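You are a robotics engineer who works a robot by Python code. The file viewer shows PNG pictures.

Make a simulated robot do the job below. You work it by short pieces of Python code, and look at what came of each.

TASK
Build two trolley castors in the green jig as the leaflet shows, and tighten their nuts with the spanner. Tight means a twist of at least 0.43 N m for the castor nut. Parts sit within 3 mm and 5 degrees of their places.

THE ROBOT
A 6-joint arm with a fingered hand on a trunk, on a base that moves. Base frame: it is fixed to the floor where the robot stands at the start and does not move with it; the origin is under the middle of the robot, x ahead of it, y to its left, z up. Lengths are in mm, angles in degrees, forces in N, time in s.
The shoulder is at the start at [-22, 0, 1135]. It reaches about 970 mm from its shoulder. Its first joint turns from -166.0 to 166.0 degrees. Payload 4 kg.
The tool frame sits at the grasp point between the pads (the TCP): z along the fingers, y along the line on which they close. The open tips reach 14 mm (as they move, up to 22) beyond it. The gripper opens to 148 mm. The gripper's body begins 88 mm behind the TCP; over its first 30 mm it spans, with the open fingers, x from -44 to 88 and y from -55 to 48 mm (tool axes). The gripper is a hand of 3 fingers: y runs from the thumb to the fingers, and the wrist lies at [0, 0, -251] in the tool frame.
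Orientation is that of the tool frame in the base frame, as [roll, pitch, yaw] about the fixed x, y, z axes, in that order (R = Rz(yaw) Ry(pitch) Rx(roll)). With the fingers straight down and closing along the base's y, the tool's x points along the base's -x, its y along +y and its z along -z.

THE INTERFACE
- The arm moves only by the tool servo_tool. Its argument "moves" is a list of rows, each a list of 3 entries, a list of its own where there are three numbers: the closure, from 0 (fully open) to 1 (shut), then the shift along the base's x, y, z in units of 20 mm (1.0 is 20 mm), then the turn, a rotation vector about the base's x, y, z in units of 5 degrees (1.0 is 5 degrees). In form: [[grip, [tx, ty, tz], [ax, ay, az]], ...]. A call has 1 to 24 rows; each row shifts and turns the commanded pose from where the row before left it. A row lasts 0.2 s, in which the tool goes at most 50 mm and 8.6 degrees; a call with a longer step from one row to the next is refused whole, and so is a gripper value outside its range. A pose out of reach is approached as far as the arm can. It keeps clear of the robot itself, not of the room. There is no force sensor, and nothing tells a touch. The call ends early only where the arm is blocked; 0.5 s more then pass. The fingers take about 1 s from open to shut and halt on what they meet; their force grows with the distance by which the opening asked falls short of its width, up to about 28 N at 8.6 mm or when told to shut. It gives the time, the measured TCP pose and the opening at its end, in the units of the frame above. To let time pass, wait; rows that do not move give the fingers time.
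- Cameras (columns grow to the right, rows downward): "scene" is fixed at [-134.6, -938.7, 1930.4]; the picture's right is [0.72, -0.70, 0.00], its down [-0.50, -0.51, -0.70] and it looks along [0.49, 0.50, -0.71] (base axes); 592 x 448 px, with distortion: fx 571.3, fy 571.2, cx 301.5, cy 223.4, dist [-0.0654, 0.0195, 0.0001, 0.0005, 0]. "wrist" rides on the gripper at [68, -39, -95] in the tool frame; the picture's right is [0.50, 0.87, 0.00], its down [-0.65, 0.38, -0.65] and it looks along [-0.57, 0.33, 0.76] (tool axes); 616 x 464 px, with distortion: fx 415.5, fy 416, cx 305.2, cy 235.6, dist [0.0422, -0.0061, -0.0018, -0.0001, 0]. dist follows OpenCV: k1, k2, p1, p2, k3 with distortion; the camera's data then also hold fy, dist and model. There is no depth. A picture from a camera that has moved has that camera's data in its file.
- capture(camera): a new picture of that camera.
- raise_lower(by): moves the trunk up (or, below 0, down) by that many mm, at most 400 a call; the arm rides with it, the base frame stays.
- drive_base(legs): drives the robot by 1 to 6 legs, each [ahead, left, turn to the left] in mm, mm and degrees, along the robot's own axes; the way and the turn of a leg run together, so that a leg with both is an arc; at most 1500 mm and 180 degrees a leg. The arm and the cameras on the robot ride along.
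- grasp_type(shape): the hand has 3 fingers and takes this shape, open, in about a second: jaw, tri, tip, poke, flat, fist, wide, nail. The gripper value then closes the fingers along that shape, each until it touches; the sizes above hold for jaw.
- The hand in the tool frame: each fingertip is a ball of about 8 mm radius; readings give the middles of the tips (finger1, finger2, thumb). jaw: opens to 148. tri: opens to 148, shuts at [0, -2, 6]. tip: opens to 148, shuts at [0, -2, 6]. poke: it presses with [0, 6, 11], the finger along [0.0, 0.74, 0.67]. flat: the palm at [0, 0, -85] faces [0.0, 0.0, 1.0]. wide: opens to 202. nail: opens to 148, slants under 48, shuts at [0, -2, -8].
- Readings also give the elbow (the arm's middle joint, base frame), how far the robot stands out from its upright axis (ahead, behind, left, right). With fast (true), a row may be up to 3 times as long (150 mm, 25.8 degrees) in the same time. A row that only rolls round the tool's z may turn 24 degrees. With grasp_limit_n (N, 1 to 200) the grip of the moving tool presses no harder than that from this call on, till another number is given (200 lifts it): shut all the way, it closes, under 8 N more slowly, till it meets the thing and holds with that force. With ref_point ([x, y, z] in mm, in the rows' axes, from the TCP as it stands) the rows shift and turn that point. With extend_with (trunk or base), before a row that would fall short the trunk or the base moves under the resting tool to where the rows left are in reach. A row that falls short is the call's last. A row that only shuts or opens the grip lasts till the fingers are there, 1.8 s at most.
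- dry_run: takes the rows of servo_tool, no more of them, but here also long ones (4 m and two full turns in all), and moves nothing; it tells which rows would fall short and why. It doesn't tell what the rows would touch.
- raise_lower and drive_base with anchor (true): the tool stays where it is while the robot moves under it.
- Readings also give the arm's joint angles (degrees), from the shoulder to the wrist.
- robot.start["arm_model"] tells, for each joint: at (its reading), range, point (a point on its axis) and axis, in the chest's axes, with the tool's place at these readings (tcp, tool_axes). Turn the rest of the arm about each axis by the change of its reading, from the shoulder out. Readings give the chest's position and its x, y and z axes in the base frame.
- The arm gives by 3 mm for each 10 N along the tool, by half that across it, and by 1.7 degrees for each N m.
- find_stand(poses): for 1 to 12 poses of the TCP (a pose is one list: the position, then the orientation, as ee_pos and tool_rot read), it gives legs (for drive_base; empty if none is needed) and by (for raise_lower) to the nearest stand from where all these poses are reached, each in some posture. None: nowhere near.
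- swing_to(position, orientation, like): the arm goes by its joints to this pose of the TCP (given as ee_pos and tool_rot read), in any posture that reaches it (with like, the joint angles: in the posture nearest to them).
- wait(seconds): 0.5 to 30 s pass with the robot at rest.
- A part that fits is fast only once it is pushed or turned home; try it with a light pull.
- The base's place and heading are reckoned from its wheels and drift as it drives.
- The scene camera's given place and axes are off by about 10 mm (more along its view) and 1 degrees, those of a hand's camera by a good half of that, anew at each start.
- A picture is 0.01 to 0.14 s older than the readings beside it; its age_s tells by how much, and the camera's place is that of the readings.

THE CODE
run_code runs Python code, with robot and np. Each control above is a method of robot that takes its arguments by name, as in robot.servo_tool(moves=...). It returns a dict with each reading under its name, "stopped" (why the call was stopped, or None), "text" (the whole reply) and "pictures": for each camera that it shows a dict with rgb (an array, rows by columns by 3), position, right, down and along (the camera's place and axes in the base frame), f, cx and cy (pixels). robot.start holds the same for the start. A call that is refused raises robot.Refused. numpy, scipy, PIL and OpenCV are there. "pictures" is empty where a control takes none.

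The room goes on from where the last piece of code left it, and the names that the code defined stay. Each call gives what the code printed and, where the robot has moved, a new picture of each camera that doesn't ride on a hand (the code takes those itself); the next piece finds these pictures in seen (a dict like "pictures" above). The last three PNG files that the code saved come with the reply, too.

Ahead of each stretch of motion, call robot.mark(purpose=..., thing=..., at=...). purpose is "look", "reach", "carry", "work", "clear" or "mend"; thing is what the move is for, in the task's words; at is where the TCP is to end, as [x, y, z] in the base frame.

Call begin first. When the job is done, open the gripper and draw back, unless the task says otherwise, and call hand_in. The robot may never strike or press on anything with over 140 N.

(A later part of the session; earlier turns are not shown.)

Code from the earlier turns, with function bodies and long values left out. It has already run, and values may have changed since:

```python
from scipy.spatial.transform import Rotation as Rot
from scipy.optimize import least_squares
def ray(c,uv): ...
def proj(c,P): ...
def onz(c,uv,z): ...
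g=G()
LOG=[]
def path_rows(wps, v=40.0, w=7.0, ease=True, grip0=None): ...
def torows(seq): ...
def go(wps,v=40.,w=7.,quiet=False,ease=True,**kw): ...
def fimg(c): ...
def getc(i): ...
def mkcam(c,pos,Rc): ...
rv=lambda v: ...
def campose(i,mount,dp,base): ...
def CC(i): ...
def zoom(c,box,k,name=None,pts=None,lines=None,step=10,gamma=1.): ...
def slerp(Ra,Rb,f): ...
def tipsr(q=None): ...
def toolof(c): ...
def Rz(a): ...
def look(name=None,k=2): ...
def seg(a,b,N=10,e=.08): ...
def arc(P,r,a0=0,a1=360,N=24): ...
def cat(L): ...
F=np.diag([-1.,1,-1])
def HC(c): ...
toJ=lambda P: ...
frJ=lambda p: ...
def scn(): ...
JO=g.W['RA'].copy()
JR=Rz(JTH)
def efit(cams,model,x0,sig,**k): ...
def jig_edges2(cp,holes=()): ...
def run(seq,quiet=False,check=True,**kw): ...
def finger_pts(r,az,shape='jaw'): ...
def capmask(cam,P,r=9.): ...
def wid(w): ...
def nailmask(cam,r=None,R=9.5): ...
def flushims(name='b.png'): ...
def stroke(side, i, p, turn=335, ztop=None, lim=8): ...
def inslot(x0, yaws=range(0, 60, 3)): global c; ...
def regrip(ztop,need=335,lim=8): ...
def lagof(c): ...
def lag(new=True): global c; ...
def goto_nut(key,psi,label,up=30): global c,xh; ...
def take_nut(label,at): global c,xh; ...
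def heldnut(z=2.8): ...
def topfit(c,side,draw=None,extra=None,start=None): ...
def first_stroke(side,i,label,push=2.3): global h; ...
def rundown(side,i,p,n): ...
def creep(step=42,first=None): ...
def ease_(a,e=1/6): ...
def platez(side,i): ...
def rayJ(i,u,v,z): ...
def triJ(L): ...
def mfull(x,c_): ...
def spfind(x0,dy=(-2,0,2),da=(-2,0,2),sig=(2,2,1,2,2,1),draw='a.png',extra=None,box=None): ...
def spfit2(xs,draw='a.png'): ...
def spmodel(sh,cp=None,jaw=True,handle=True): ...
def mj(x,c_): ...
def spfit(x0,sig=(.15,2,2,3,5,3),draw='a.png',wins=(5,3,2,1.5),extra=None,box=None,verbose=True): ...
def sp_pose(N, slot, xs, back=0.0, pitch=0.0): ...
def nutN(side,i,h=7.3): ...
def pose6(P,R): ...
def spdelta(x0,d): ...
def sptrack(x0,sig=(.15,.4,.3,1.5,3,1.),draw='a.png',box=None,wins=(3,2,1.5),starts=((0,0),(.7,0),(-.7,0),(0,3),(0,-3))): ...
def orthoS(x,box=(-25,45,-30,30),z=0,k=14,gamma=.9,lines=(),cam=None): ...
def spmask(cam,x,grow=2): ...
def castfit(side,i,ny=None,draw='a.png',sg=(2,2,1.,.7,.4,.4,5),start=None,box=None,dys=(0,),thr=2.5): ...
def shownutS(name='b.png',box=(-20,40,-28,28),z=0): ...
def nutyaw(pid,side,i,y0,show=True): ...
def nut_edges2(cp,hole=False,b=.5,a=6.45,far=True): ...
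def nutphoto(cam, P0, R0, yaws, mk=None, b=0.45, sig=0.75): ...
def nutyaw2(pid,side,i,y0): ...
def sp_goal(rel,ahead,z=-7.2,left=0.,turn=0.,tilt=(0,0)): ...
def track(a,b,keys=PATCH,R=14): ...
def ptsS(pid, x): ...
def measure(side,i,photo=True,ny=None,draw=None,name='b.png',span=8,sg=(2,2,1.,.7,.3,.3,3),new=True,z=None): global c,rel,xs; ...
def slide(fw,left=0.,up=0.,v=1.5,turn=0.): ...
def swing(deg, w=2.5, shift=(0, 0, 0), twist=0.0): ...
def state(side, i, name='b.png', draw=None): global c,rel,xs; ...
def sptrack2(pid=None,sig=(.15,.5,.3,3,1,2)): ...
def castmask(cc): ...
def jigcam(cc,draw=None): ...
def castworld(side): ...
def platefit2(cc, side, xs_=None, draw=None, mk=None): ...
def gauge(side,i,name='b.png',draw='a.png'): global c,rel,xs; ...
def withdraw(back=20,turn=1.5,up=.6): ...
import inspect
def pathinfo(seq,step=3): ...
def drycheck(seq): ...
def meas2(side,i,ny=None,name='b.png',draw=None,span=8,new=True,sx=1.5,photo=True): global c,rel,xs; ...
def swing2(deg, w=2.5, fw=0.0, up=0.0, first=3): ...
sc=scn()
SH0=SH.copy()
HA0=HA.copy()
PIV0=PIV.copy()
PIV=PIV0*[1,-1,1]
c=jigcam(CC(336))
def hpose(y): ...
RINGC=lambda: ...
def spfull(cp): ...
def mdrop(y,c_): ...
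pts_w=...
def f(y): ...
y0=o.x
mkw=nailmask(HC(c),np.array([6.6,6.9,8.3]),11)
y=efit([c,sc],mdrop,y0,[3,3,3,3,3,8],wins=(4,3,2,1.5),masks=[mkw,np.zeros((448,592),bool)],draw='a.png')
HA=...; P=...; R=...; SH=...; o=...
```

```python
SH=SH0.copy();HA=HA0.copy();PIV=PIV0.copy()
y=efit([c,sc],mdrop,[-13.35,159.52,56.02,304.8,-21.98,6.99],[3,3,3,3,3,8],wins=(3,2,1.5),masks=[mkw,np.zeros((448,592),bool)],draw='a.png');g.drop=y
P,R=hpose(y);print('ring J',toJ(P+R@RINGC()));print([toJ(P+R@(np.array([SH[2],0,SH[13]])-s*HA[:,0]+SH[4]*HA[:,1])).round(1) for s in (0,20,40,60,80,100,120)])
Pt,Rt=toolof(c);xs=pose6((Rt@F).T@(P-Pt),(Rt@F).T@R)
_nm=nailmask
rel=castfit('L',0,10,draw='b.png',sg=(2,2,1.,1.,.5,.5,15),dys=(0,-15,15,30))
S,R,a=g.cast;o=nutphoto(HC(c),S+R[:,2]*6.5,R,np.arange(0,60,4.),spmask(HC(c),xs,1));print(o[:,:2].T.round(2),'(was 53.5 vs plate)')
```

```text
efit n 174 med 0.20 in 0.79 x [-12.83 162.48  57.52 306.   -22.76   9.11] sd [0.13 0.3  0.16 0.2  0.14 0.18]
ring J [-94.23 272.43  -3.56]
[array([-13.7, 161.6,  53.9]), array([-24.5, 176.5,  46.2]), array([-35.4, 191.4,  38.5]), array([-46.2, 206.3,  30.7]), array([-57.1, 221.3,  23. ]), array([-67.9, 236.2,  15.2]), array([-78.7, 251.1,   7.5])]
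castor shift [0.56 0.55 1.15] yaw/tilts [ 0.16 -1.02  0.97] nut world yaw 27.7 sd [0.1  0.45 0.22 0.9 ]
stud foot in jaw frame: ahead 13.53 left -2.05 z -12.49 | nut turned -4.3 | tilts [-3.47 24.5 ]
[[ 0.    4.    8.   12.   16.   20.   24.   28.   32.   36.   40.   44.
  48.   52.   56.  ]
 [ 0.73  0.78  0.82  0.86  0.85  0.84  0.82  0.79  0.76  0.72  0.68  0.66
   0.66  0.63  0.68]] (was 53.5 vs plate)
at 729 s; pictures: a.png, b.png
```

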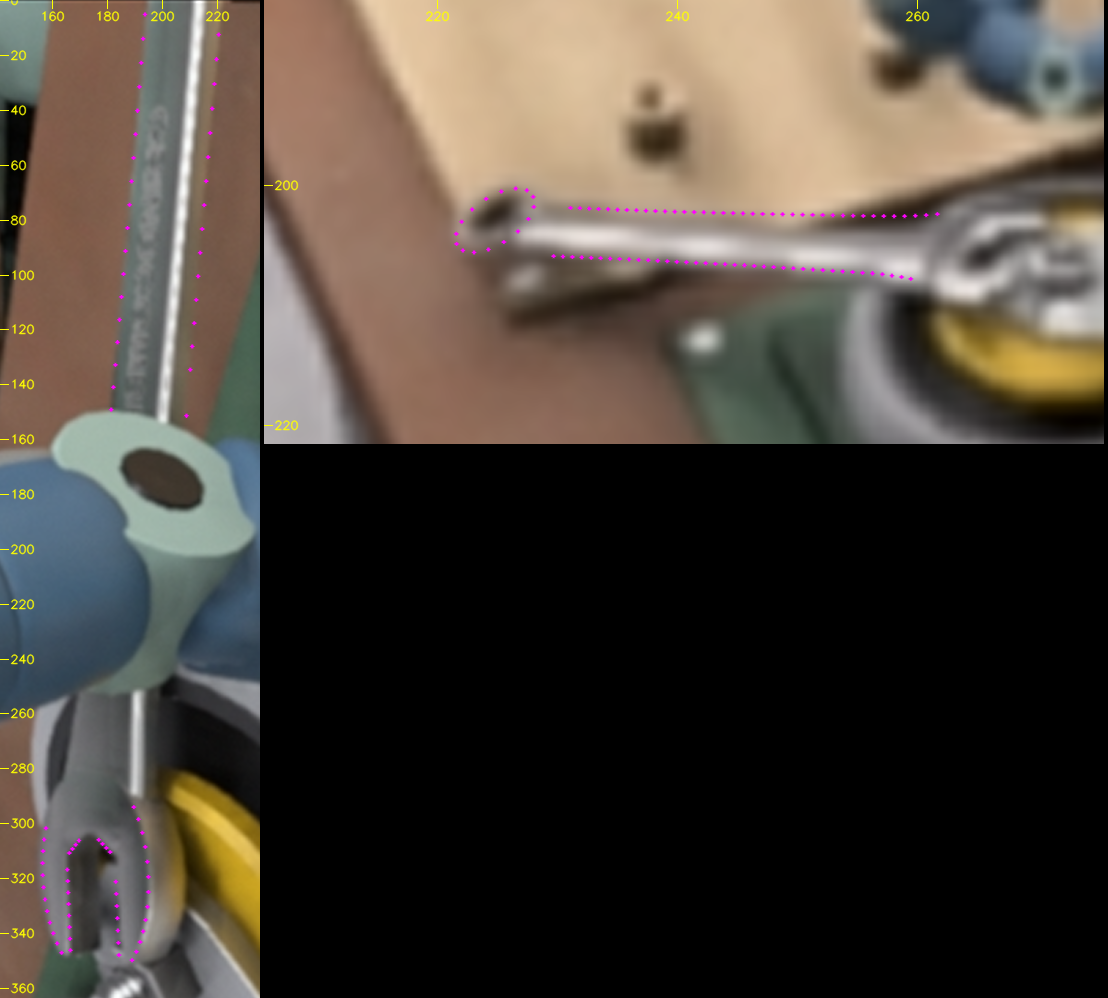

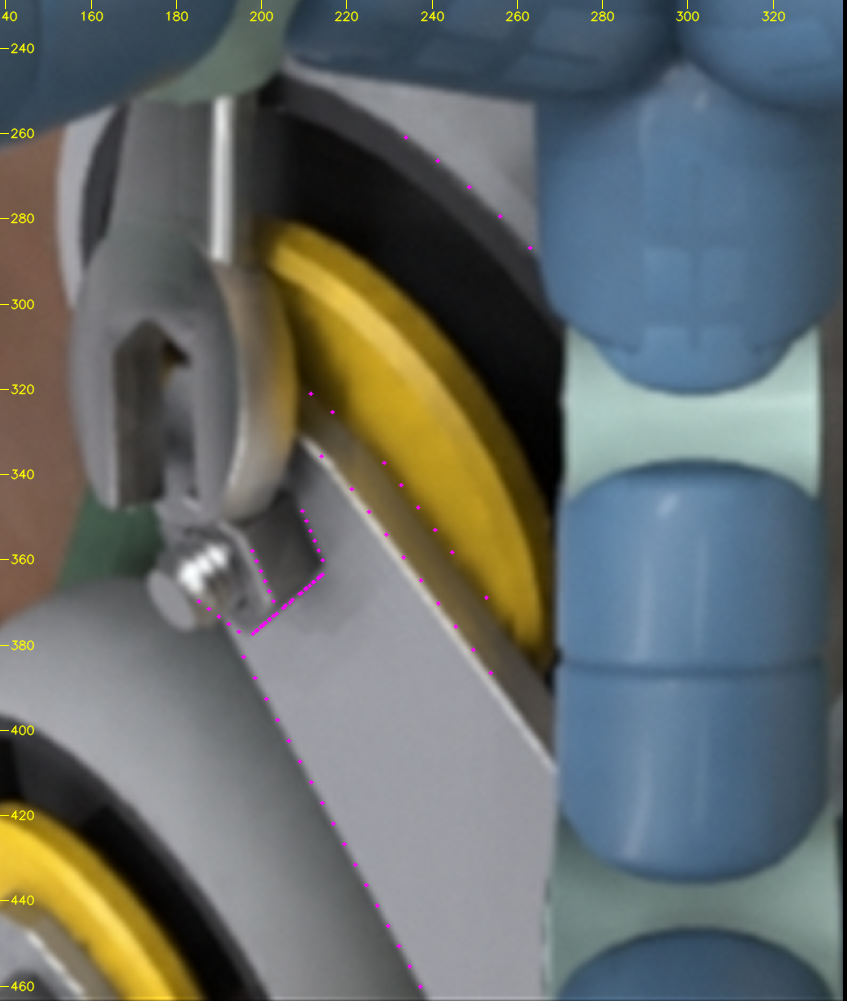

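```python
g.nyaw['L',0]=28.3
last=None
for P_,R_,q in LOG:
    if q.get('shape')!='nail' and 'fingertips' in q:
        r,z=tipsr(q);key=tuple(np.r_[r,z].round(0))
        if key!=last and r.min()<42: print('%6.1f'%q['time'],q['shape'],'w %.1f'%q['width'],'r',r.round(1),'z',z.round(1))
        last=key
```

```text
12.7 jaw w 71.6 r [44.3 41.4 43.4] z [6.2 3.7 6.2]
  17.6 jaw w 52.7 r [31.3 32.1 33.9] z [4.1 6.1 6.1]
  19.1 jaw w 13.1 r [ 7.2  5.  13.1] z [1.2 0.2 4.2]
  20.5 jaw w 14.1 r [ 7.9  5.5 13.1] z [1.8 0.8 4.2]
  25.3 jaw w 13.8 r [ 7.9  4.5 12.8] z [1.8 2.  4.5]
  26.3 jaw w 13.8 r [ 7.9  5.  12.8] z [1.8 1.5 4.5]
  27.7 jaw w 13.8 r [ 7.1  5.  12.8] z [2.2 1.5 4.5]
  29.0 jaw w 13.8 r [ 7.6  4.3 12.8] z [2.  0.7 3.7]
  30.5 jaw w 13.0 r [6.4 3.  6.3] z [-0.6 -0.1  1.8]
  31.9 jaw w 50.3 r [33.5 33.  34.5] z [6.  6.  5.9]
  38.4 jaw w 70.6 r [44.5 41.7 44.3] z [5.9 5.3 5. ]
  39.1 jaw w 58.5 r [40.  37.8 35.1] z [6.6 6.  5.5]
  40.2 jaw w 53.4 r [30.9 34.2 32.9] z [4.9 5.2 4.8]
  41.0 jaw w 52.7 r [29.7 34.4 32.9] z [5.5 6.  4.8]
  45.3 jaw w 0.4 r [9.6 8.9 9.3] z [7.5 6.6 5.6]
  47.8 jaw w 28.3 r [21.9 22.  22.1] z [5.9 6.3 5.8]
  51.3 jaw w 4.7 r [7.8 9.7 8. ] z [5.  4.8 4.2]
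  52.8 jaw w 4.4 r [ 7.1 11.1  8. ] z [4.4 6.2 4.2]
  55.7 jaw w 4.3 r [ 6.5 11.1  7.2] z [5.4 6.2 4.3]
  56.6 jaw w 4.3 r [ 6.5 11.1  7.7] z [5.4 6.2 5.5]
  57.7 jaw w 4.7 r [ 7.2 10.6  7. ] z [4.4 5.8 4.1]
  59.0 jaw w 4.1 r [ 7.2 10.8  7. ] z [4.4 5.  4.3]
  60.1 jaw w 3.8 r [ 7.2 10.4  7.7] z [4.4 5.7 5. ]
  61.6 jaw w 51.5 r [34.5 33.6 33.9] z [6.1 6.6 5.6]
  64.5 jaw w 62.8 r [39.3 38.9 40.2] z [5.6 6.  6. ]
  66.4 jaw w 51.2 r [33.7 32.4 33.3] z [4.6 6.3 5.7]
  67.2 jaw w 51.4 r [33.7 32.7 33.3] z [4.6 4.9 5.7]
  70.0 jaw w 51.4 r [32.6 32.7 33.3] z [4.8 4.9 5.7]
  70.7 jaw w 51.4 r [32.6 33.8 33.3] z [4.8 4.5 5.7]
  71.7 jaw w 51.2 r [32.6 33.1 33.3] z [4.8 6.5 5.7]
  73.1 jaw w 51.7 r [33.5 32.6 33.3] z [5.3 5.  5.7]
  74.1 jaw w 63.6 r [39.7 39.1 39.5] z [5.8 4.6 6.8]
  77.6 jaw w 63.1 r [39.7 40.4 39.5] z [5.8 6.1 6.8]
  80.1 jaw w 40.5 r [19.9 18.  23.6] z [2.  1.6 2.8]
  83.5 jaw w 39.0 r [28.  27.2 28.1] z [6.3 6.2 6.7]
  92.4 jaw w 57.5 r [38.4 29.4 36.9] z [6.1 3.7 6.1]
  96.8 jaw w 56.8 r [37.6 28.8 36.9] z [6.6 4.  6.1]
  99.7 jaw w 57.2 r [39.4 28.8 36.9] z [6.2 4.  6.1]
 161.9 jaw w 39.2 r [24.4 22.7 33.5] z [5.9 5.5 6.6]
 163.5 jaw w 21.3 r [18.2 18.5 17.9] z [6.  6.8 6.7]
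 166.4 jaw w 10.1 r [11.6 12.5 13.4] z [7.  6.2 4.5]
 167.9 jaw w 10.5 r [11.7 12.6 13.4] z [5.4 5.4 5.7]
 170.3 jaw w 10.4 r [11.7 12.7 13.6] z [5.4 6.2 5.3]
 174.6 jaw w 10.6 r [12.1 14.6 12.2] z [6.2 5.9 4.9]
 175.6 jaw w 28.4 r [20.9 22.2 20.8] z [5.3 6.3 4.6]
 266.2 jaw w 72.0 r [40.4 41.2 47.2] z [6.1 7.1 5.9]
 267.5 jaw w 66.1 r [40.2 39.6 40.7] z [5.1 6.  6.1]
 268.6 jaw w 49.1 r [33.8 33.6 31.6] z [5.  6.1 6.9]
 269.6 jaw w 49.1 r [33.8 32.3 31.6] z [5.  5.4 6.9]
 276.2 jaw w 50.1 r [33.4 32.3 31.6] z [5.  5.4 6.9]
 277.2 jaw w 63.5 r [40.2 40.3 39.9] z [5.8 6.2 6.4]
 283.9 jaw w 51.3 r [33.6 33.5 32. ] z [5.5 7.  4.8]
 285.0 jaw w 50.5 r [33.6 33.5 31.8] z [5.5 7.  5.7]
 288.5 jaw w 50.8 r [33.2 33.5 31.8] z [5.1 7.  5.7]
 291.2 jaw w 50.6 r [33.2 33.9 31.8] z [5.1 6.  5.7]
 292.2 jaw w 64.5 r [40.3 39.5 40.3] z [5.8 5.9 5.8]
 295.8 jaw w 58.1 r [37.8 36.3 36.5] z [6.3 5.5 4.7]
 298.0 jaw w 49.7 r [32.8 32.2 32.4] z [6.  6.1 6.7]
 299.5 jaw w 36.2 r [24.1 22.5 24.3] z [5.1 5.6 5. ]
 300.8 jaw w 29.9 r [13.8 12.8 23.8] z [2.3 3.5 5.3]
 302.8 jaw w 28.0 r [19.7 15.9 22.6] z [3.8 4.7 6.3]
 304.5 jaw w 59.7 r [38.6 36.8 38.2] z [5.7 6.1 5.8]
 305.8 jaw w 53.3 r [34.7 36.1 35.3] z [5.8 6.  6.2]
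 307.0 jaw w 52.4 r [34.7 34.4 33.9] z [5.8 5.3 5.7]
 308.2 jaw w 39.1 r [27.4 27.  24.6] z [4.5 5.3 5.3]
 309.1 jaw w 39.0 r [27.4 28.  24.6] z [4.5 4.5 5.3]
 312.4 jaw w 39.0 r [29.  27.5 23.2] z [5.1 5.9 4.2]
 318.5 jaw w 46.8 r [31.9 30.9 31. ] z [4.4 5.7 6.4]
 323.9 jaw w 55.7 r [35.7 35.1 36. ] z [5.8 6.8 5.9]
 326.5 jaw w 54.4 r [35.2 34.5 34.8] z [5.8 6.8 6.3]
 327.5 jaw w 52.5 r [35.1 33.3 34.1] z [5.9 6.2 6.2]
 328.6 jaw w 39.0 r [28.3 28.6 24.4] z [4.8 5.7 4.4]
 329.7 jaw w 38.3 r [28.4 27.1 24.4] z [6.3 5.6 4.4]
 335.0 jaw w 38.4 r [27.3 27.4 24.4] z [6.  6.4 4.4]
 335.6 jaw w 38.6 r [27.9 27.4 24.4] z [5.1 6.4 4.4]
 341.8 jaw w 45.0 r [28.9 30.9 27.8] z [4.4 5.3 5.4]
 348.1 jaw w 66.6 r [41.1 40.8 41.1] z [6.3 6.3 6.1]
 349.0 jaw w 54.6 r [34.2 35.8 34.9] z [6.2 5.7 6.4]
 350.1 jaw w 53.4 r [31.9 34.6 32.7] z [4.8 4.9 5.1]
 356.1 jaw w 52.9 r [32.9 34.6 32.7] z [6.3 4.9 5.1]
 359.6 jaw w 52.8 r [31.3 34.6 32.7] z [6.3 4.9 5.1]
 360.8 jaw w 66.5 r [43.3 40.7 39.7] z [5.9 5.1 5.7]
 366.5 jaw w 65.6 r [40.9 39.8 40.9] z [5.7 6.2 6.1]
 367.6 jaw w 52.4 r [33.2 34.9 34.3] z [5.4 6.5 6.3]
 368.6 jaw w 52.0 r [33.5 34.9 33.4] z [4.6 6.5 5.7]
 376.8 jaw w 65.3 r [40.  42.1 41.6] z [5.  5.5 6.1]
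 382.0 jaw w 65.8 r [40.9 42.1 41.6] z [4.9 5.5 6.1]
at 729 s; pictures: none, as the robot has not moved
```

```python
def hpt(s): return np.array([SH[2],0,SH[13]])-s*HA[:,0]+SH[4]*HA[:,1]
def sp_grasp(P,R,s=73.,dy=5.5,dz=5.5):
    Rh=R@HA;return P+R@hpt(s)+Rh@[0,dy,dz],Rh@F
Pw,Rw=hpose(g.drop);Pg,Rg=sp_grasp(Pw,Rw);nrm=Rw[:,2]
def fingersJ(P,R,r,shape='jaw'):
    return [toJ(P+finger_pts(ri,az,shape)@(R@F).T) for ri,az in zip(np.broadcast_to(r,3),(150,30,-90))]
def wheel_clear(Q,ax=(0,150)):
    # distance of points to the tyre (outer radius 50, top 41, rounded 12)
    r=np.hypot(Q[:,0]-ax[0],Q[:,1]-ax[1]);return np.hypot(np.maximum(r-40,0),np.maximum(Q[:,2]-31,0))-10
print('grasp J',toJ(Pg),'wrist',toJ(Pg+Rg@[0,0,-251]))
for r in (19,28,33):
    print(r,[(Q[0].round(),round(wheel_clear(Q).min()-9,1)) for Q in fingersJ(Pg,Rg,r)])
A=frJ([-22,232,104]);RA=slerp(g.R,Rg,.75)
print('open at A',[(Q[0].round(),Q[:,2].min().round()) for Q in fingersJ(A,RA,82)])
seq=path_rows([(g.P+[0,0,18],slerp(g.R,Rg,.08),1.),(A,RA,1.)],v=22,w=7.5);print(len(seq))
for P_,R_,_ in seq: print(toJ(P_).round(),[round(min(wheel_clear(Q).min(),np.min(np.linalg.norm(Q[:,None]-toJ(Pw+np.array([hpt(s) for s in range(-10,160,5)])@Rw.T)[None],axis=2))-10)-9) for Q in fingersJ(P_,R_,8,'nail')])
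print(robot.dry_run(moves=torows(seq+[(Pg+30*nrm,Rg,1.),(Pg,Rg,1.)]))['text'])
```

```text
grasp J [-51.   220.68  31.5 ] wrist [-139.51  274.9   260.03]
19 [(array([-51., 238.,  21.]), np.float64(42.2)), (array([-33., 213.,  34.]), np.float64(12.1)), (array([-63., 207.,  23.]), np.float64(26.5))]
28 [(array([-51., 246.,  19.]), np.float64(50.1)), (array([-25., 210.,  37.]), np.float64(6.9)), (array([-70., 202.,  22.]), np.float64(28.3))]
33 [(array([-52., 251.,  17.]), np.float64(54.6)), (array([-21., 208.,  39.]), np.float64(4.6)), (array([-74., 199.,  21.]), np.float64(29.6))]
open at A [(array([-16., 309.,  77.]), np.float64(77.0)), (array([ 46., 188., 117.]), np.float64(117.0)), (array([-95., 194., 101.]), np.float64(101.0))]
9
[  8. 232.  59.] [41, 26, 40]
[  5. 232.  70.] [48, 37, 47]
[  1. 232.  75.] [51, 43, 51]
[ -3. 232.  81.] [56, 49, 53]
[ -7. 232.  86.] [60, 54, 55]
[-12. 232.  91.] [62, 58, 57]
[-16. 232.  96.] [65, 61, 60]
[-20. 232. 102.] [68, 65, 63]
[-22. 232. 104.] [69, 67, 64]
every row is in reach
fingertips at the last pose, as now bent (base frame): [[527.0, -7.0, 904.0], [531.0, -17.0, 908.0], [519.0, -16.0, 904.0]]
at 729 s; pictures: scene
```

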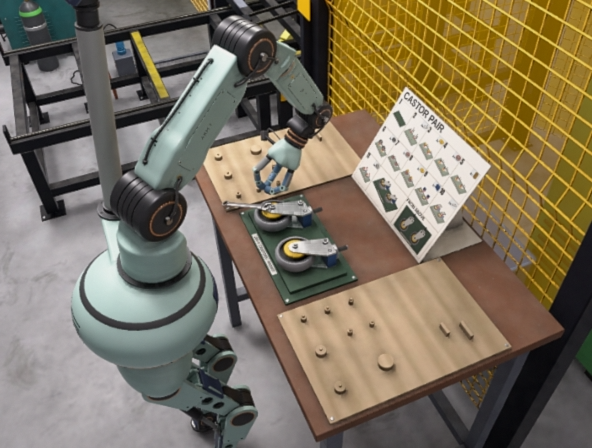

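```python
A=frJ([-38,232,96]);RA=slerp(g.R,Rg,.9);off=np.array([1.5,.5,-1.8]);H=Pg+28*nrm-off
robot.mark(purpose='mend',thing='spanner that slipped from the fingers',at=[float(v) for v in Pg])
go([(g.P+[0,0,16],slerp(g.R,Rg,.08),1.),(A,RA,1.)],v=22,w=7.5,quiet=True)
q=robot.grasp_type(shape='jaw');g.grip=0.;g.last=q;print(q['shape'],q['width'],q['stopped'])
seq=path_rows([(H+14*nrm,Rg,wid(46)),(H,Rg,wid(40))],v=9,w=3)
q=run(seq+[seq[-1]])
def jawmask(cam,r=None,R=9.5):
    r=tipsr()[0] if r is None else r
    m=np.zeros((464,616),bool)
    for ri,az in zip(r,(150,30,-90)):
        P=finger_pts(ri,az,'jaw');m|=capmask(cam,P[:10],R)|capmask(cam,P[10:],R+2)
    return m
nailmask0=nailmask;nailmask=lambda cam,r=None,R=9.5:jawmask(cam,None,R)
c=look('a.png')
```

```text
jaw 137.1 None
t 735.4 pos [519.7, -8.2, 926.5] psi -74.0 err [-0.61 -0.83 -0.96] [ 0.2   0.25 -0.47] w 47.0 stop None q [-57.0, 14.4, 0.0, 146.3, -66.0, 33.2, 81.4]
pic 338 tcp [522.66  -7.48 927.33] off [ 2.35 -0.11 -0.13] rot [ 0.32  0.2  -0.36] tips [26.29 26.37 33.7 ] [5.2 5.2 6.5]
at 735 s; pictures: scene, a.png
```

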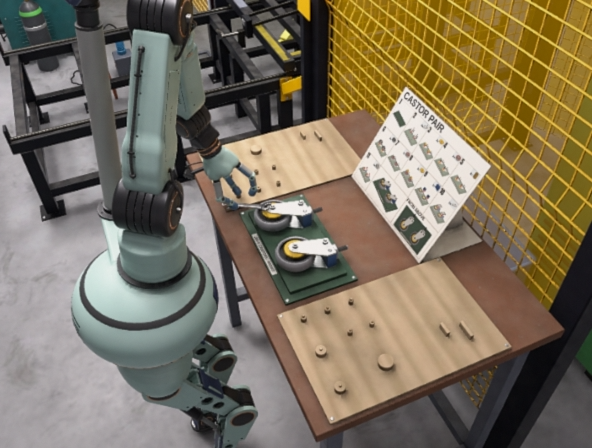

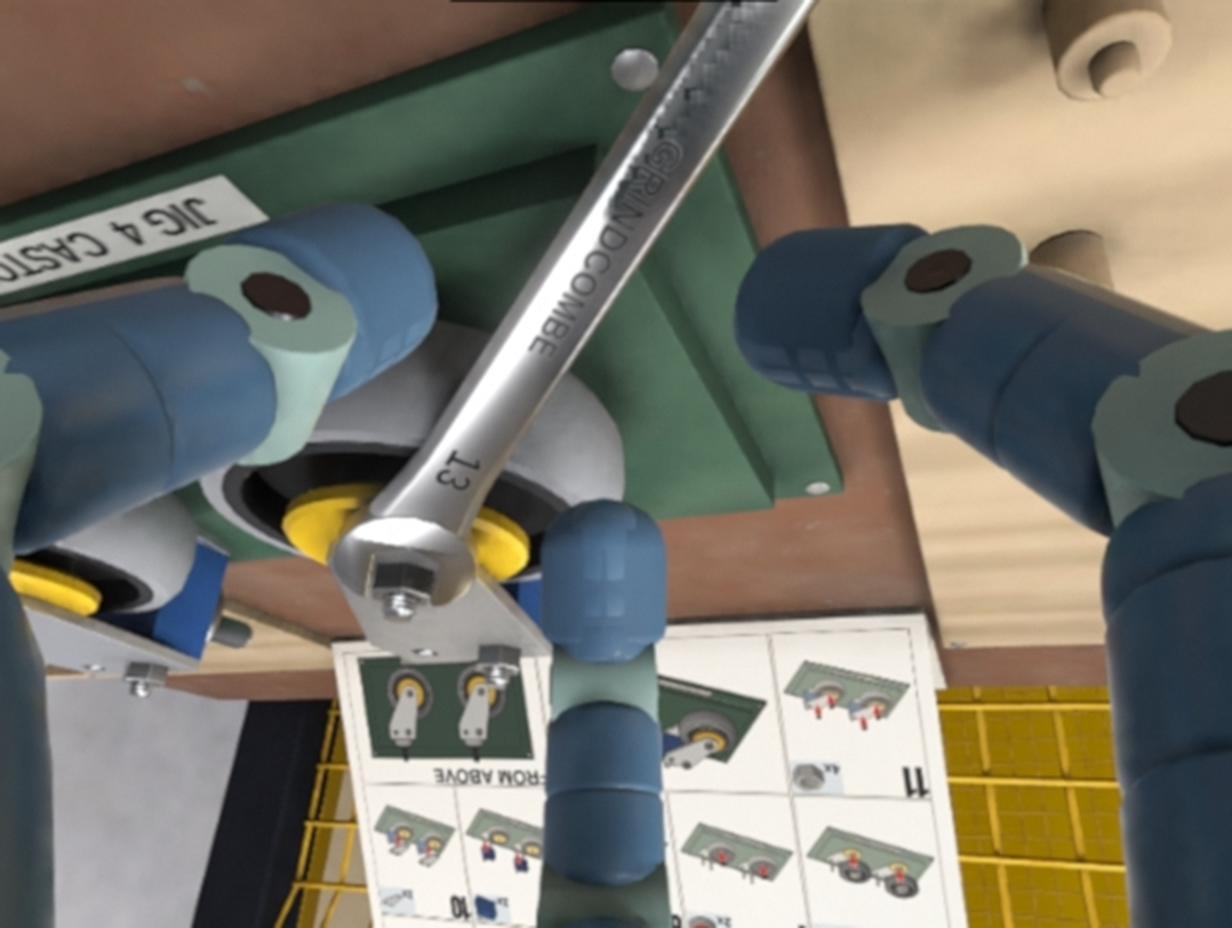

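```python
Pt,Rt=toolof(c);xs=pose6((Rt@F).T@(Pw-Pt),(Rt@F).T@Rw)
c=jigcam(c,draw='b.png');print('cam corr',g.dp[338],g.dp[336]);c1=CC(336)
mk2=nailmask(HC(c))
y=efit([c,c1,sc],mdrop,g.drop,[3,3,3,3,3,8],wins=(6,4,3,2,1.5),masks=[mk2,mkw,np.zeros((448,592),bool)],draw='a.png')
y2=efit([c],mdrop,y,[2,2,2,2,2,4],wins=(3,2,1.5),masks=[mk2],draw='c.png')
for yy in (g.drop,y,y2):
    P_,R_=hpose(yy);Pt,Rt=toolof(c);Rh=Rt@F;print('handle at s=73 J',toJ(P_+R_@hpt(73)),'in hand',Rh.T@(P_+R_@hpt(73)-Pt),'rot',np.degrees(Rot.from_matrix(Rh.T@R_@HA).as_rotvec()))
```

```text
cam corr [ 3.72 -2.41 -0.77  0.13  0.61 -0.06] [ 1.29  0.58  0.5   0.07  0.06 -0.07]
efit n 265 med 0.32 in 0.69 x [-13.09 161.96  57.18 305.22 -22.19   9.23] sd [0.05 0.06 0.04 0.03 0.03 0.17]
efit n 109 med 0.20 in 0.86 x [-10.38 159.81  55.5  302.76 -25.97   5.91] sd [0.31 0.26 0.15 0.15 0.3  0.54]
handle at s=73 J [-53.26 216.03  25.69] in hand [ -3.2   -7.86 -31.69] rot [ 0.78 -0.61  0.23]
handle at s=73 J [-52.97 216.3   26.  ] in hand [ -3.13  -7.42 -31.43] rot [ 0.61 -0.16 -0.56]
handle at s=73 J [-46.88 213.89  20.03] in hand [ -0.26  -5.04 -39.48] rot [-3.73 -4.17 -2.33]
at 735 s; pictures: b.png, a.png, c.png
```

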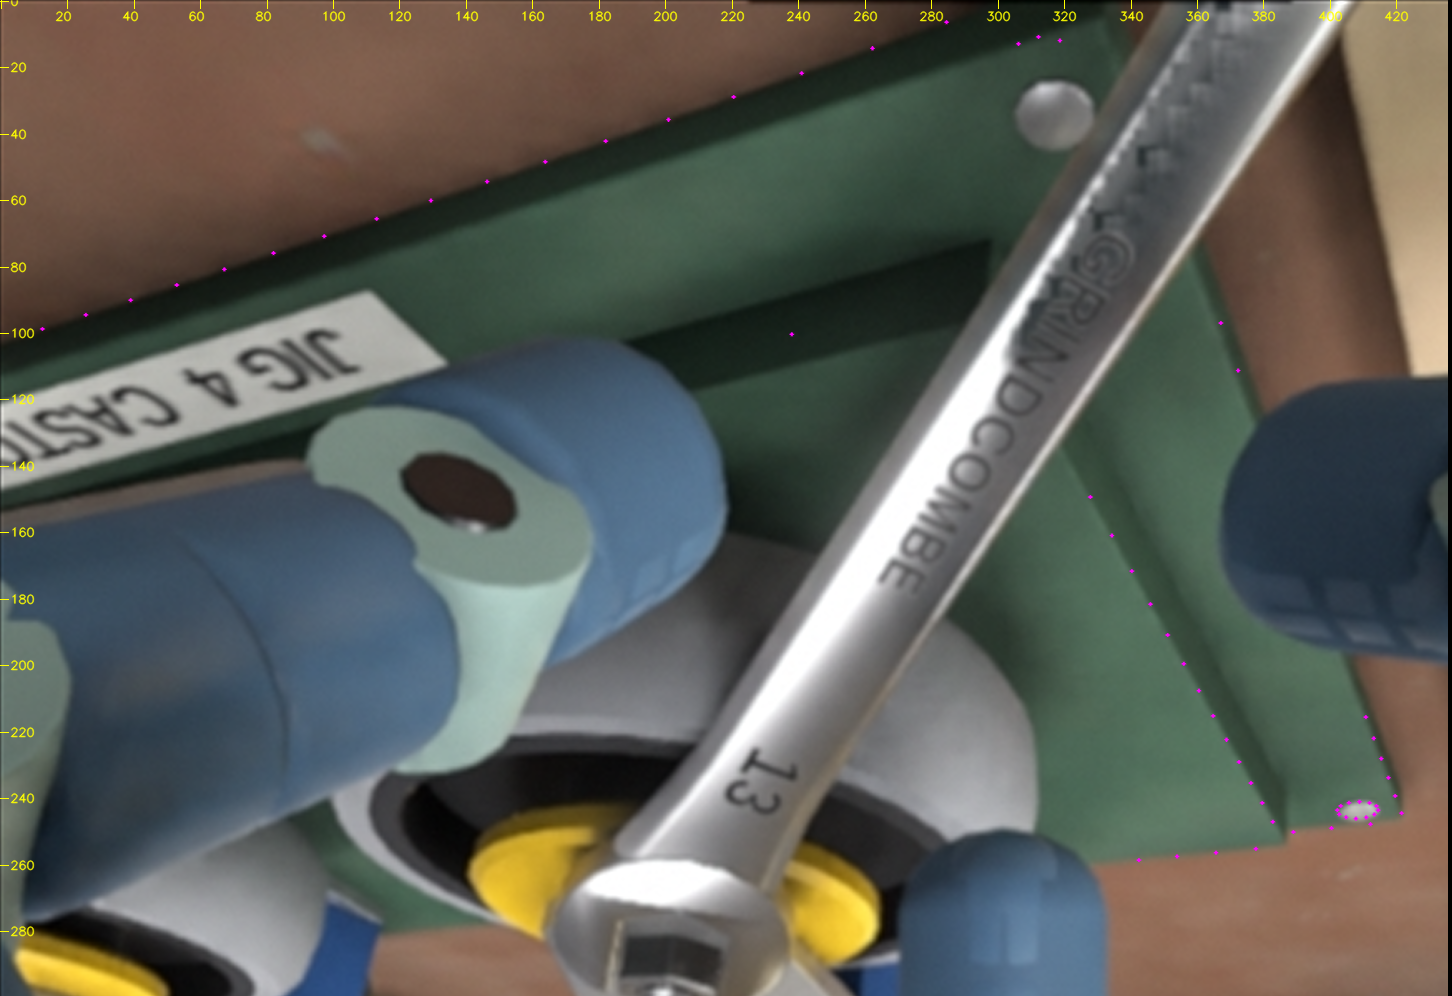

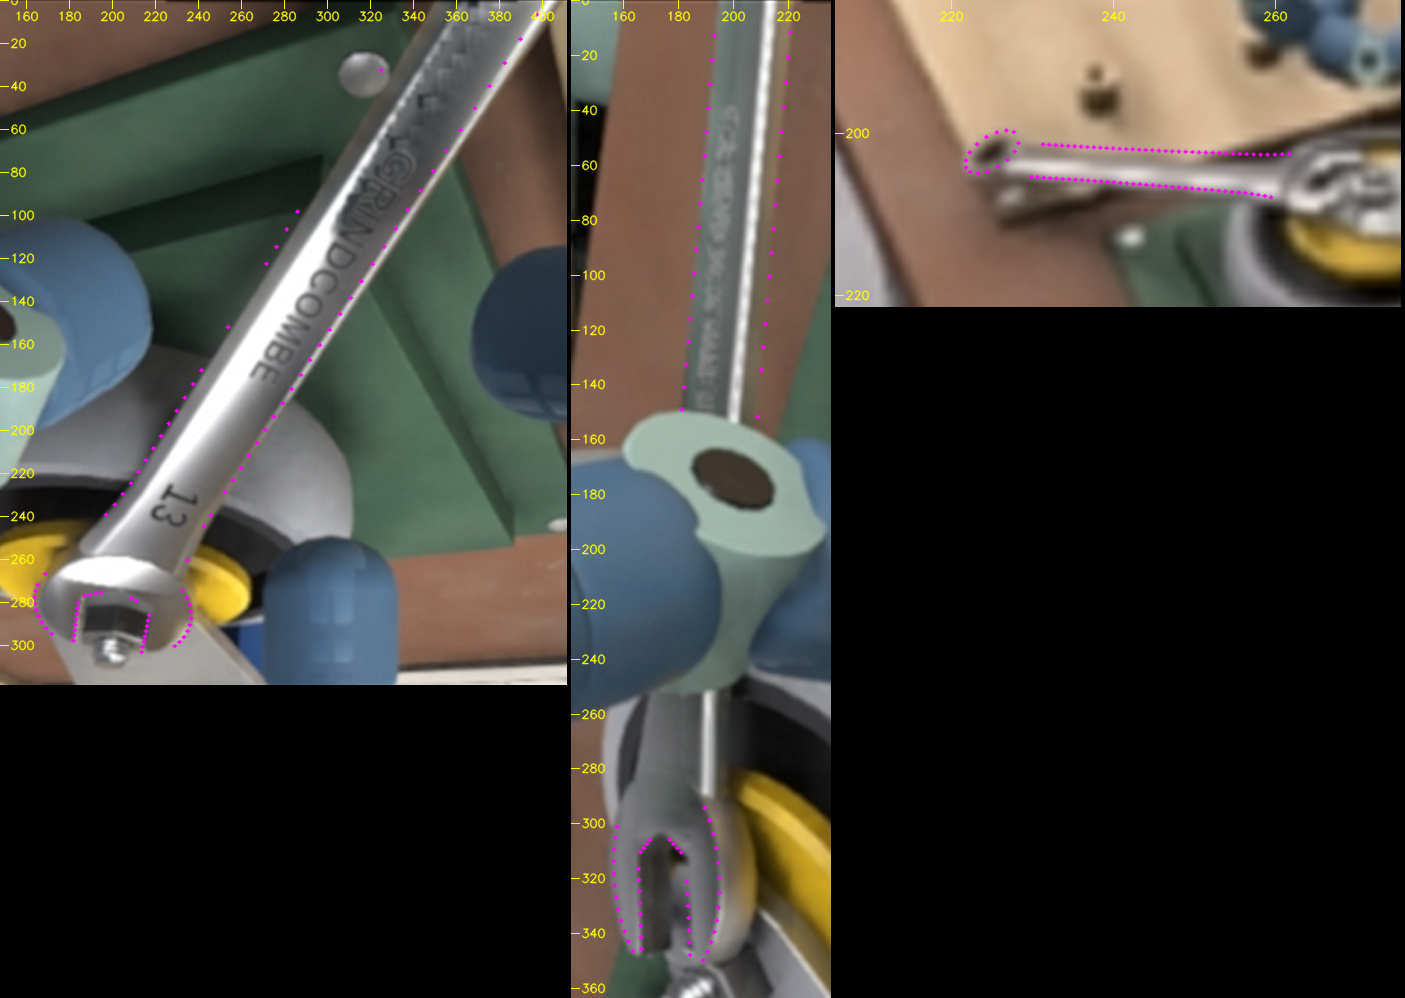

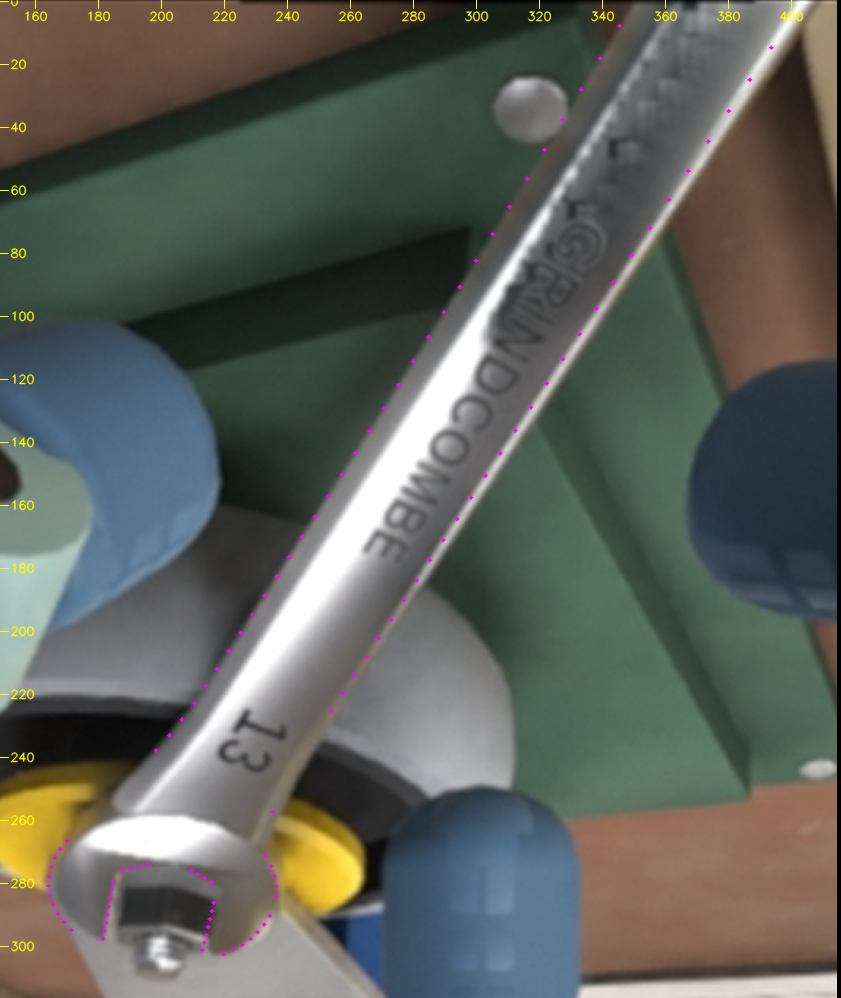

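```python
g.dp[338]=np.zeros(6);c=CC(338);P_,T_,ok=jig_edges2(toJ(c['position']));zoom(c,(0,0,440,300),3.5,'a.png',pts=proj(c,frJ(P_[ok])),step=20);
```

```text
at 735 s; pictures: a.png
```

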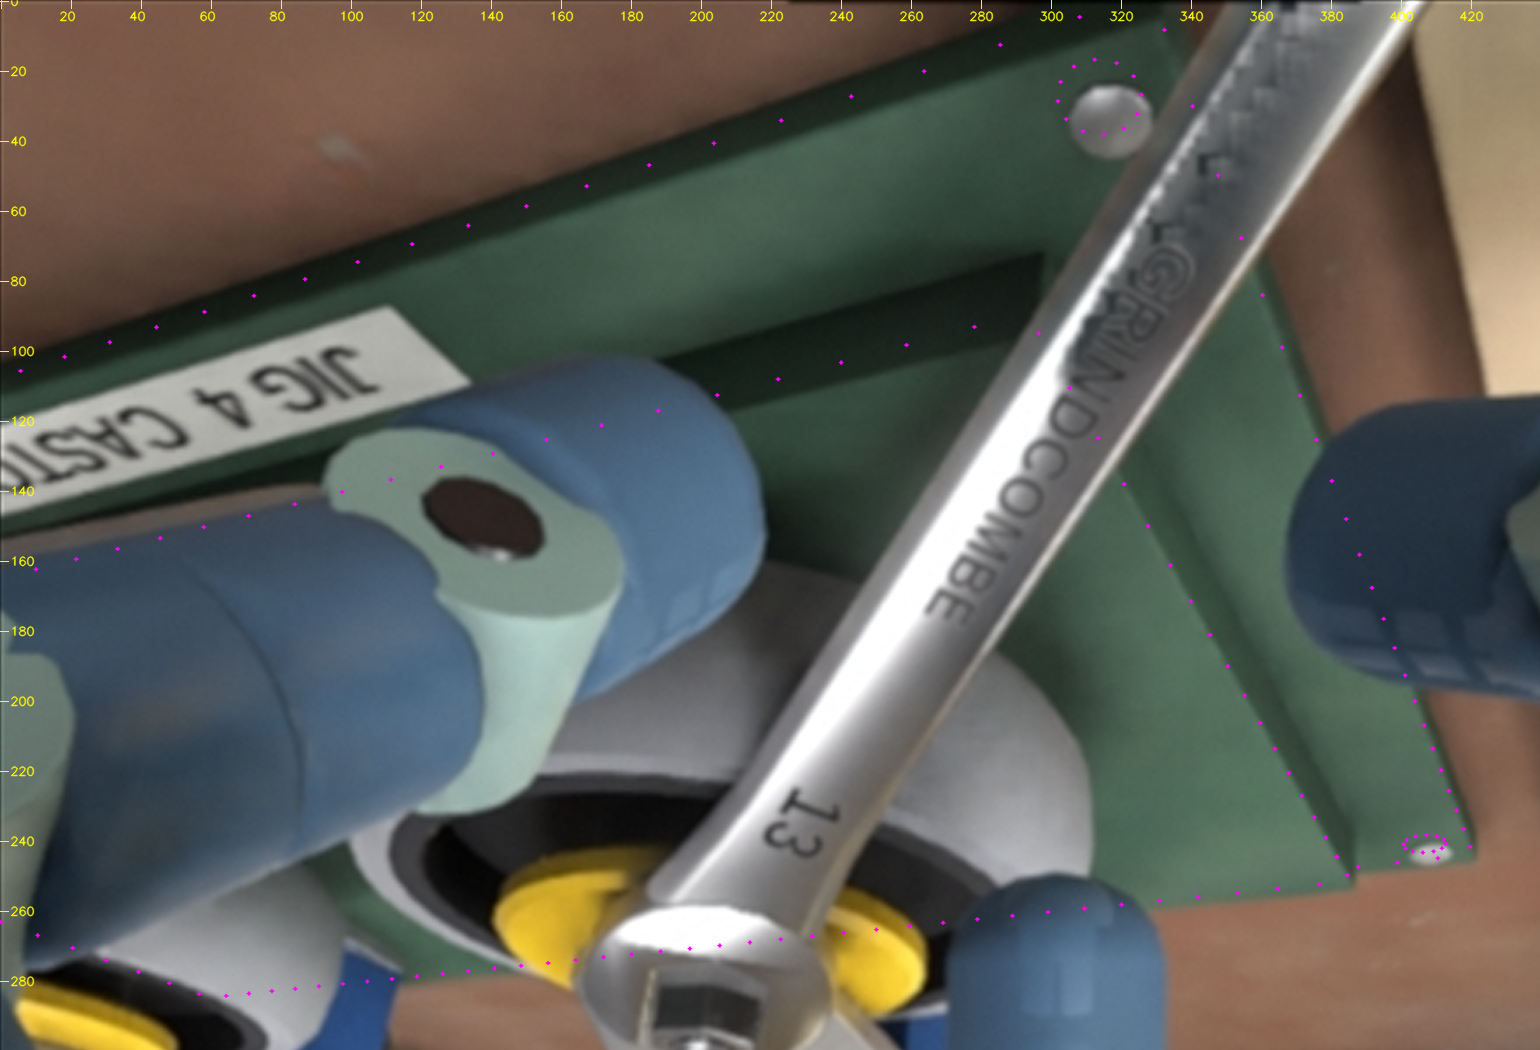

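```python
c0=getc(338)
Q=frJ(np.array([[-62,227,-11.7],[112,227,-11.7],[100,215,0],[120,235,-12.]]));U=np.array([[316.8,34],[408.3,243.4],[386.5,253.3],[421,245.3]])
x0=least_squares(lambda x:np.r_[(proj(mkcam(c0,*campose(338,g.mount,x,g.base)),Q)-U).ravel()/.5,x/np.array([1.2]*3+[.25]*3)],np.zeros(6)).x;print(x0)
def jigcam2(cc,x0=np.zeros(6),wins=(3,2,1.5),draw=None):
    cam=HC(cc);c0=getc(cc['id']);mk=castmask(cc)|nailmask(cam,None,11)|spmask(cam,xs,5);i=cc['id']
    def m(x,_):
        c2=mkcam(c0,*campose(i,g.mount,x,g.base));cp=toJ(c2['position']);P,T,ok=jig_edges2(cp);P=P.copy();P[~ok]=cp+[0,0,500]
        E=[(P,T)]
        if g.front: E+=[seg([-70,-105,-19],[-70,235,-19],30),seg([-50,160,-12],[-50,215,-12],8)]
        P,T=cat(E);return c2,frJ(P),T@JR.T
    g.front=toJ(cc['position'])[0]<-80
    x=efit([c0],m,x0,[1.2]*3+[.25]*3,wins=wins,masks=[mk],draw=draw,verbose=True);g.dp[i]=x;return CC(i)
c=jigcam2(CC(338),x0,draw='b.png')
def mdrop2(y,c_):
    global SH
    keep=SH;SH=SH0.copy();SH[6:13]+=y[6];SH[14]+=y[7];SH[15]+=y[8];SH[13]+=y[9];SH[4]+=y[10];o=mdrop(y,c_);SH=keep;return o
y=efit([c,c1,sc],mdrop2,np.r_[g.drop,0,0,0,0,0],[3,3,3,3,3,8,.6,.4,.6,.3,.3],wins=(5,3,2,1.5),masks=[mk2,mkw,np.zeros((448,592),bool)],draw='a.png')
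for yy in (g.drop,y):
    P_,R_=hpose(yy);Pt,Rt=toolof(c);Rh=Rt@F;print('handle at s=73 J',toJ(P_+R_@hpt(73)),'in hand',Rh.T@(P_+R_@hpt(73)-Pt),'rot',np.degrees(Rot.from_matrix(Rh.T@R_@HA).as_rotvec()))
```

```text
[-2.02  0.54 -0.43  0.01  0.06 -0.02]
efit n 91 med 0.16 in 0.80 x [-1.48  0.22 -1.1  -0.07  0.12 -0.06] sd [0.16 0.32 0.36 0.08 0.08 0.05]
efit n 263 med 0.23 in 0.77 x [-13.34 161.71  57.11 304.78 -22.31   8.39  -1.01   0.49   0.1   -0.14
  -0.94] sd [0.08 0.12 0.07 0.06 0.08 0.2  0.08 0.18 0.5  0.16 0.13]
handle at s=73 J [-53.26 216.03  25.69] in hand [ -0.29  -4.42 -34.03] rot [ 0.39 -0.27  0.33]
handle at s=73 J [-52.8  216.29  25.81] in hand [ -0.19  -3.89 -34.01] rot [-0.79  0.   -0.85]
at 735 s; pictures: b.png, a.png
```

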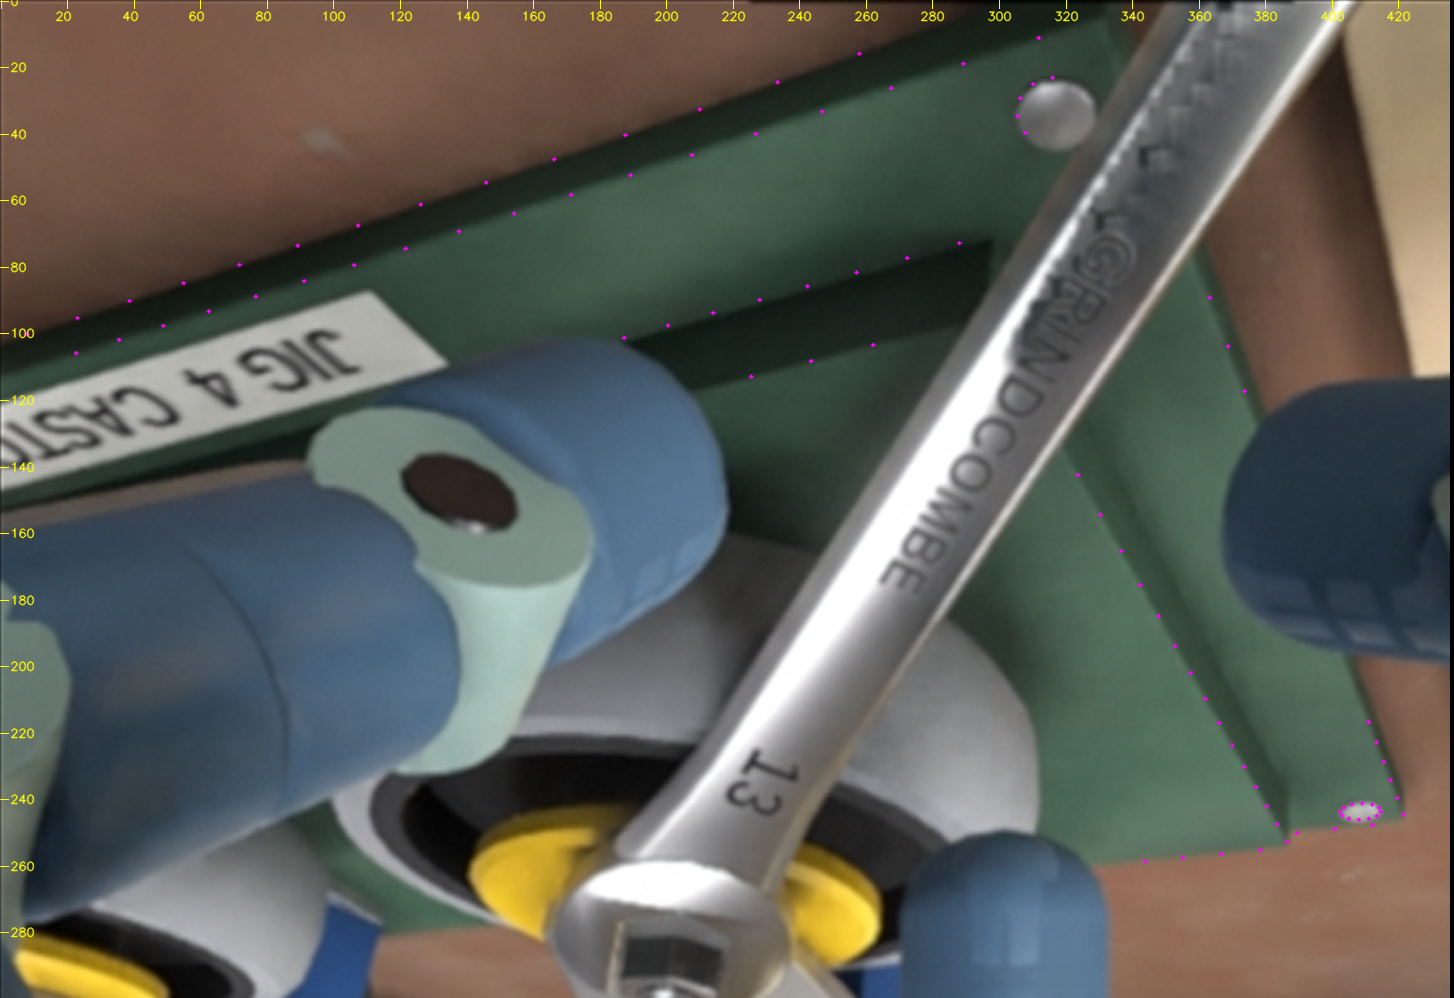

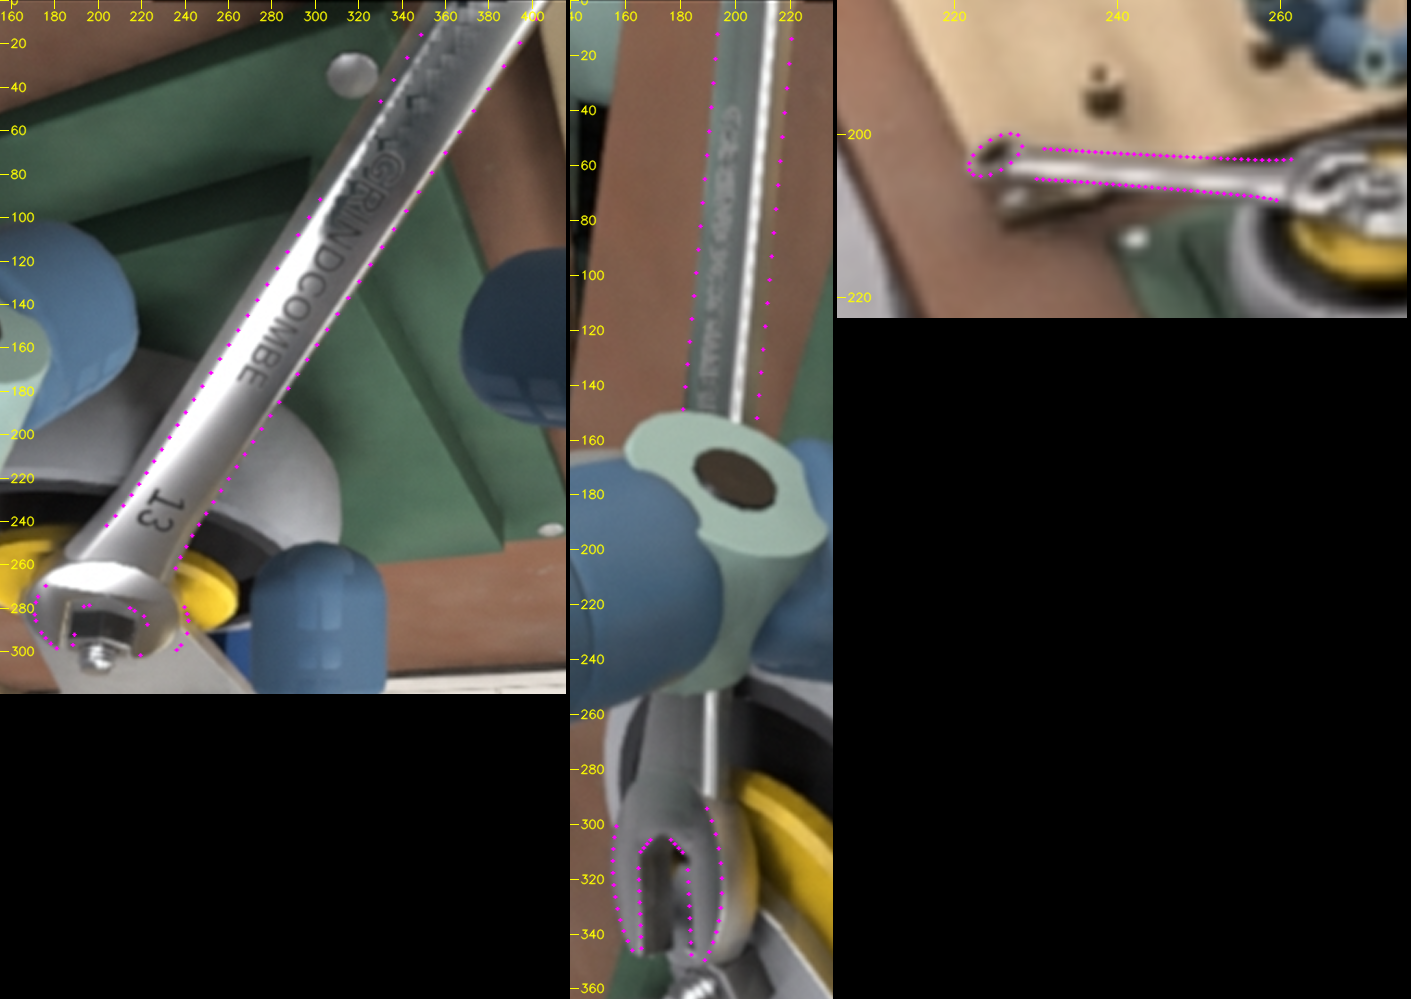

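```python
pts2={'tipR':((9.3,-6.65,0),(181.3,298)),'tipL':((9.3,6.65,0),(213.5,302)),'apex':((-7.3,0,0),(200,274)),'cR':((-3.6,-6.65,0),(185,277)),'cL':((-3.6,6.65,0),(216.5,280.5))}
def lined(cam,P,R,uvs):
    H=np.array([hpt(s) for s in (40,110)]);u=proj(cam,P+H@R.T);n=np.array([u[1,1]-u[0,1],u[0,0]-u[1,0]]);n/=np.linalg.norm(n);return [(np.array(q)-u[0])@n for q in uvs]
def f3(y):
    P,R=hpose(y);r=[(proj(c1,P+R@np.array(q))[0]-uv) for q,uv in pts_w.values()]+[(proj(c,P+R@np.array(q))[0]-uv) for q,uv in pts2.values()]
    r.append((proj(sc,P+R@(RINGC()+[0,0,3]))[0]-[225,202.5])*2);r.append(lined(c1,P,R,((208,0),(195.5,140))));r.append(lined(c,P,R,((373.5,8),(314.5,95),(266,170),(228.5,228))));return np.concatenate(r)
o=least_squares(f3,g.drop);print(o.x,o.fun.round(1))
y=efit([c,c1,sc],mdrop2,np.r_[o.x,-.3,0,0,0,0],[1.5,1.5,1.5,2,2,4,.5,.4,.6,.3,.3],wins=(2,1.5,1.5),masks=[mk2,mkw,np.zeros((448,592),bool)],draw='a.png')
for yy in (o.x,y):
    P_,R_=hpose(yy);Pt,Rt=toolof(c);Rh=Rt@F;print('handle at s=73 J',toJ(P_+R_@hpt(73)),'in hand',Rh.T@(P_+R_@hpt(73)-Pt),'rot',np.degrees(Rot.from_matrix(Rh.T@R_@HA).as_rotvec()))
```

```text
[-13.71 158.47  55.67 304.55 -21.74   6.47] [ 0.  -1.5 -0.1  0.8 -0.7  0.3 -0.7  1.2  0.2 -1.6 -1.  -1.5  1.5 -0.4
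 -0.8  0.1  0.   1.2  0.6  0.6 -0.1  0.1 -1.3  1.   0.9  0.8]
efit n 286 med 0.38 in 0.68 x [-13.84 159.4   55.74 304.36 -21.99   6.09  -0.15  -0.07   0.27   0.24
  -0.75] sd [0.05 0.06 0.04 0.06 0.09 0.17 0.08 0.19 0.52 0.16 0.09]
handle at s=73 J [-53.24 213.4   25.09] in hand [  1.47  -6.13 -35.15] rot [-2.8   0.56 -1.13]
handle at s=73 J [-53.12 214.35  24.88] in hand [  0.74  -5.48 -35.18] rot [-3.25  0.29 -1.28]
at 735 s; pictures: a.png
```

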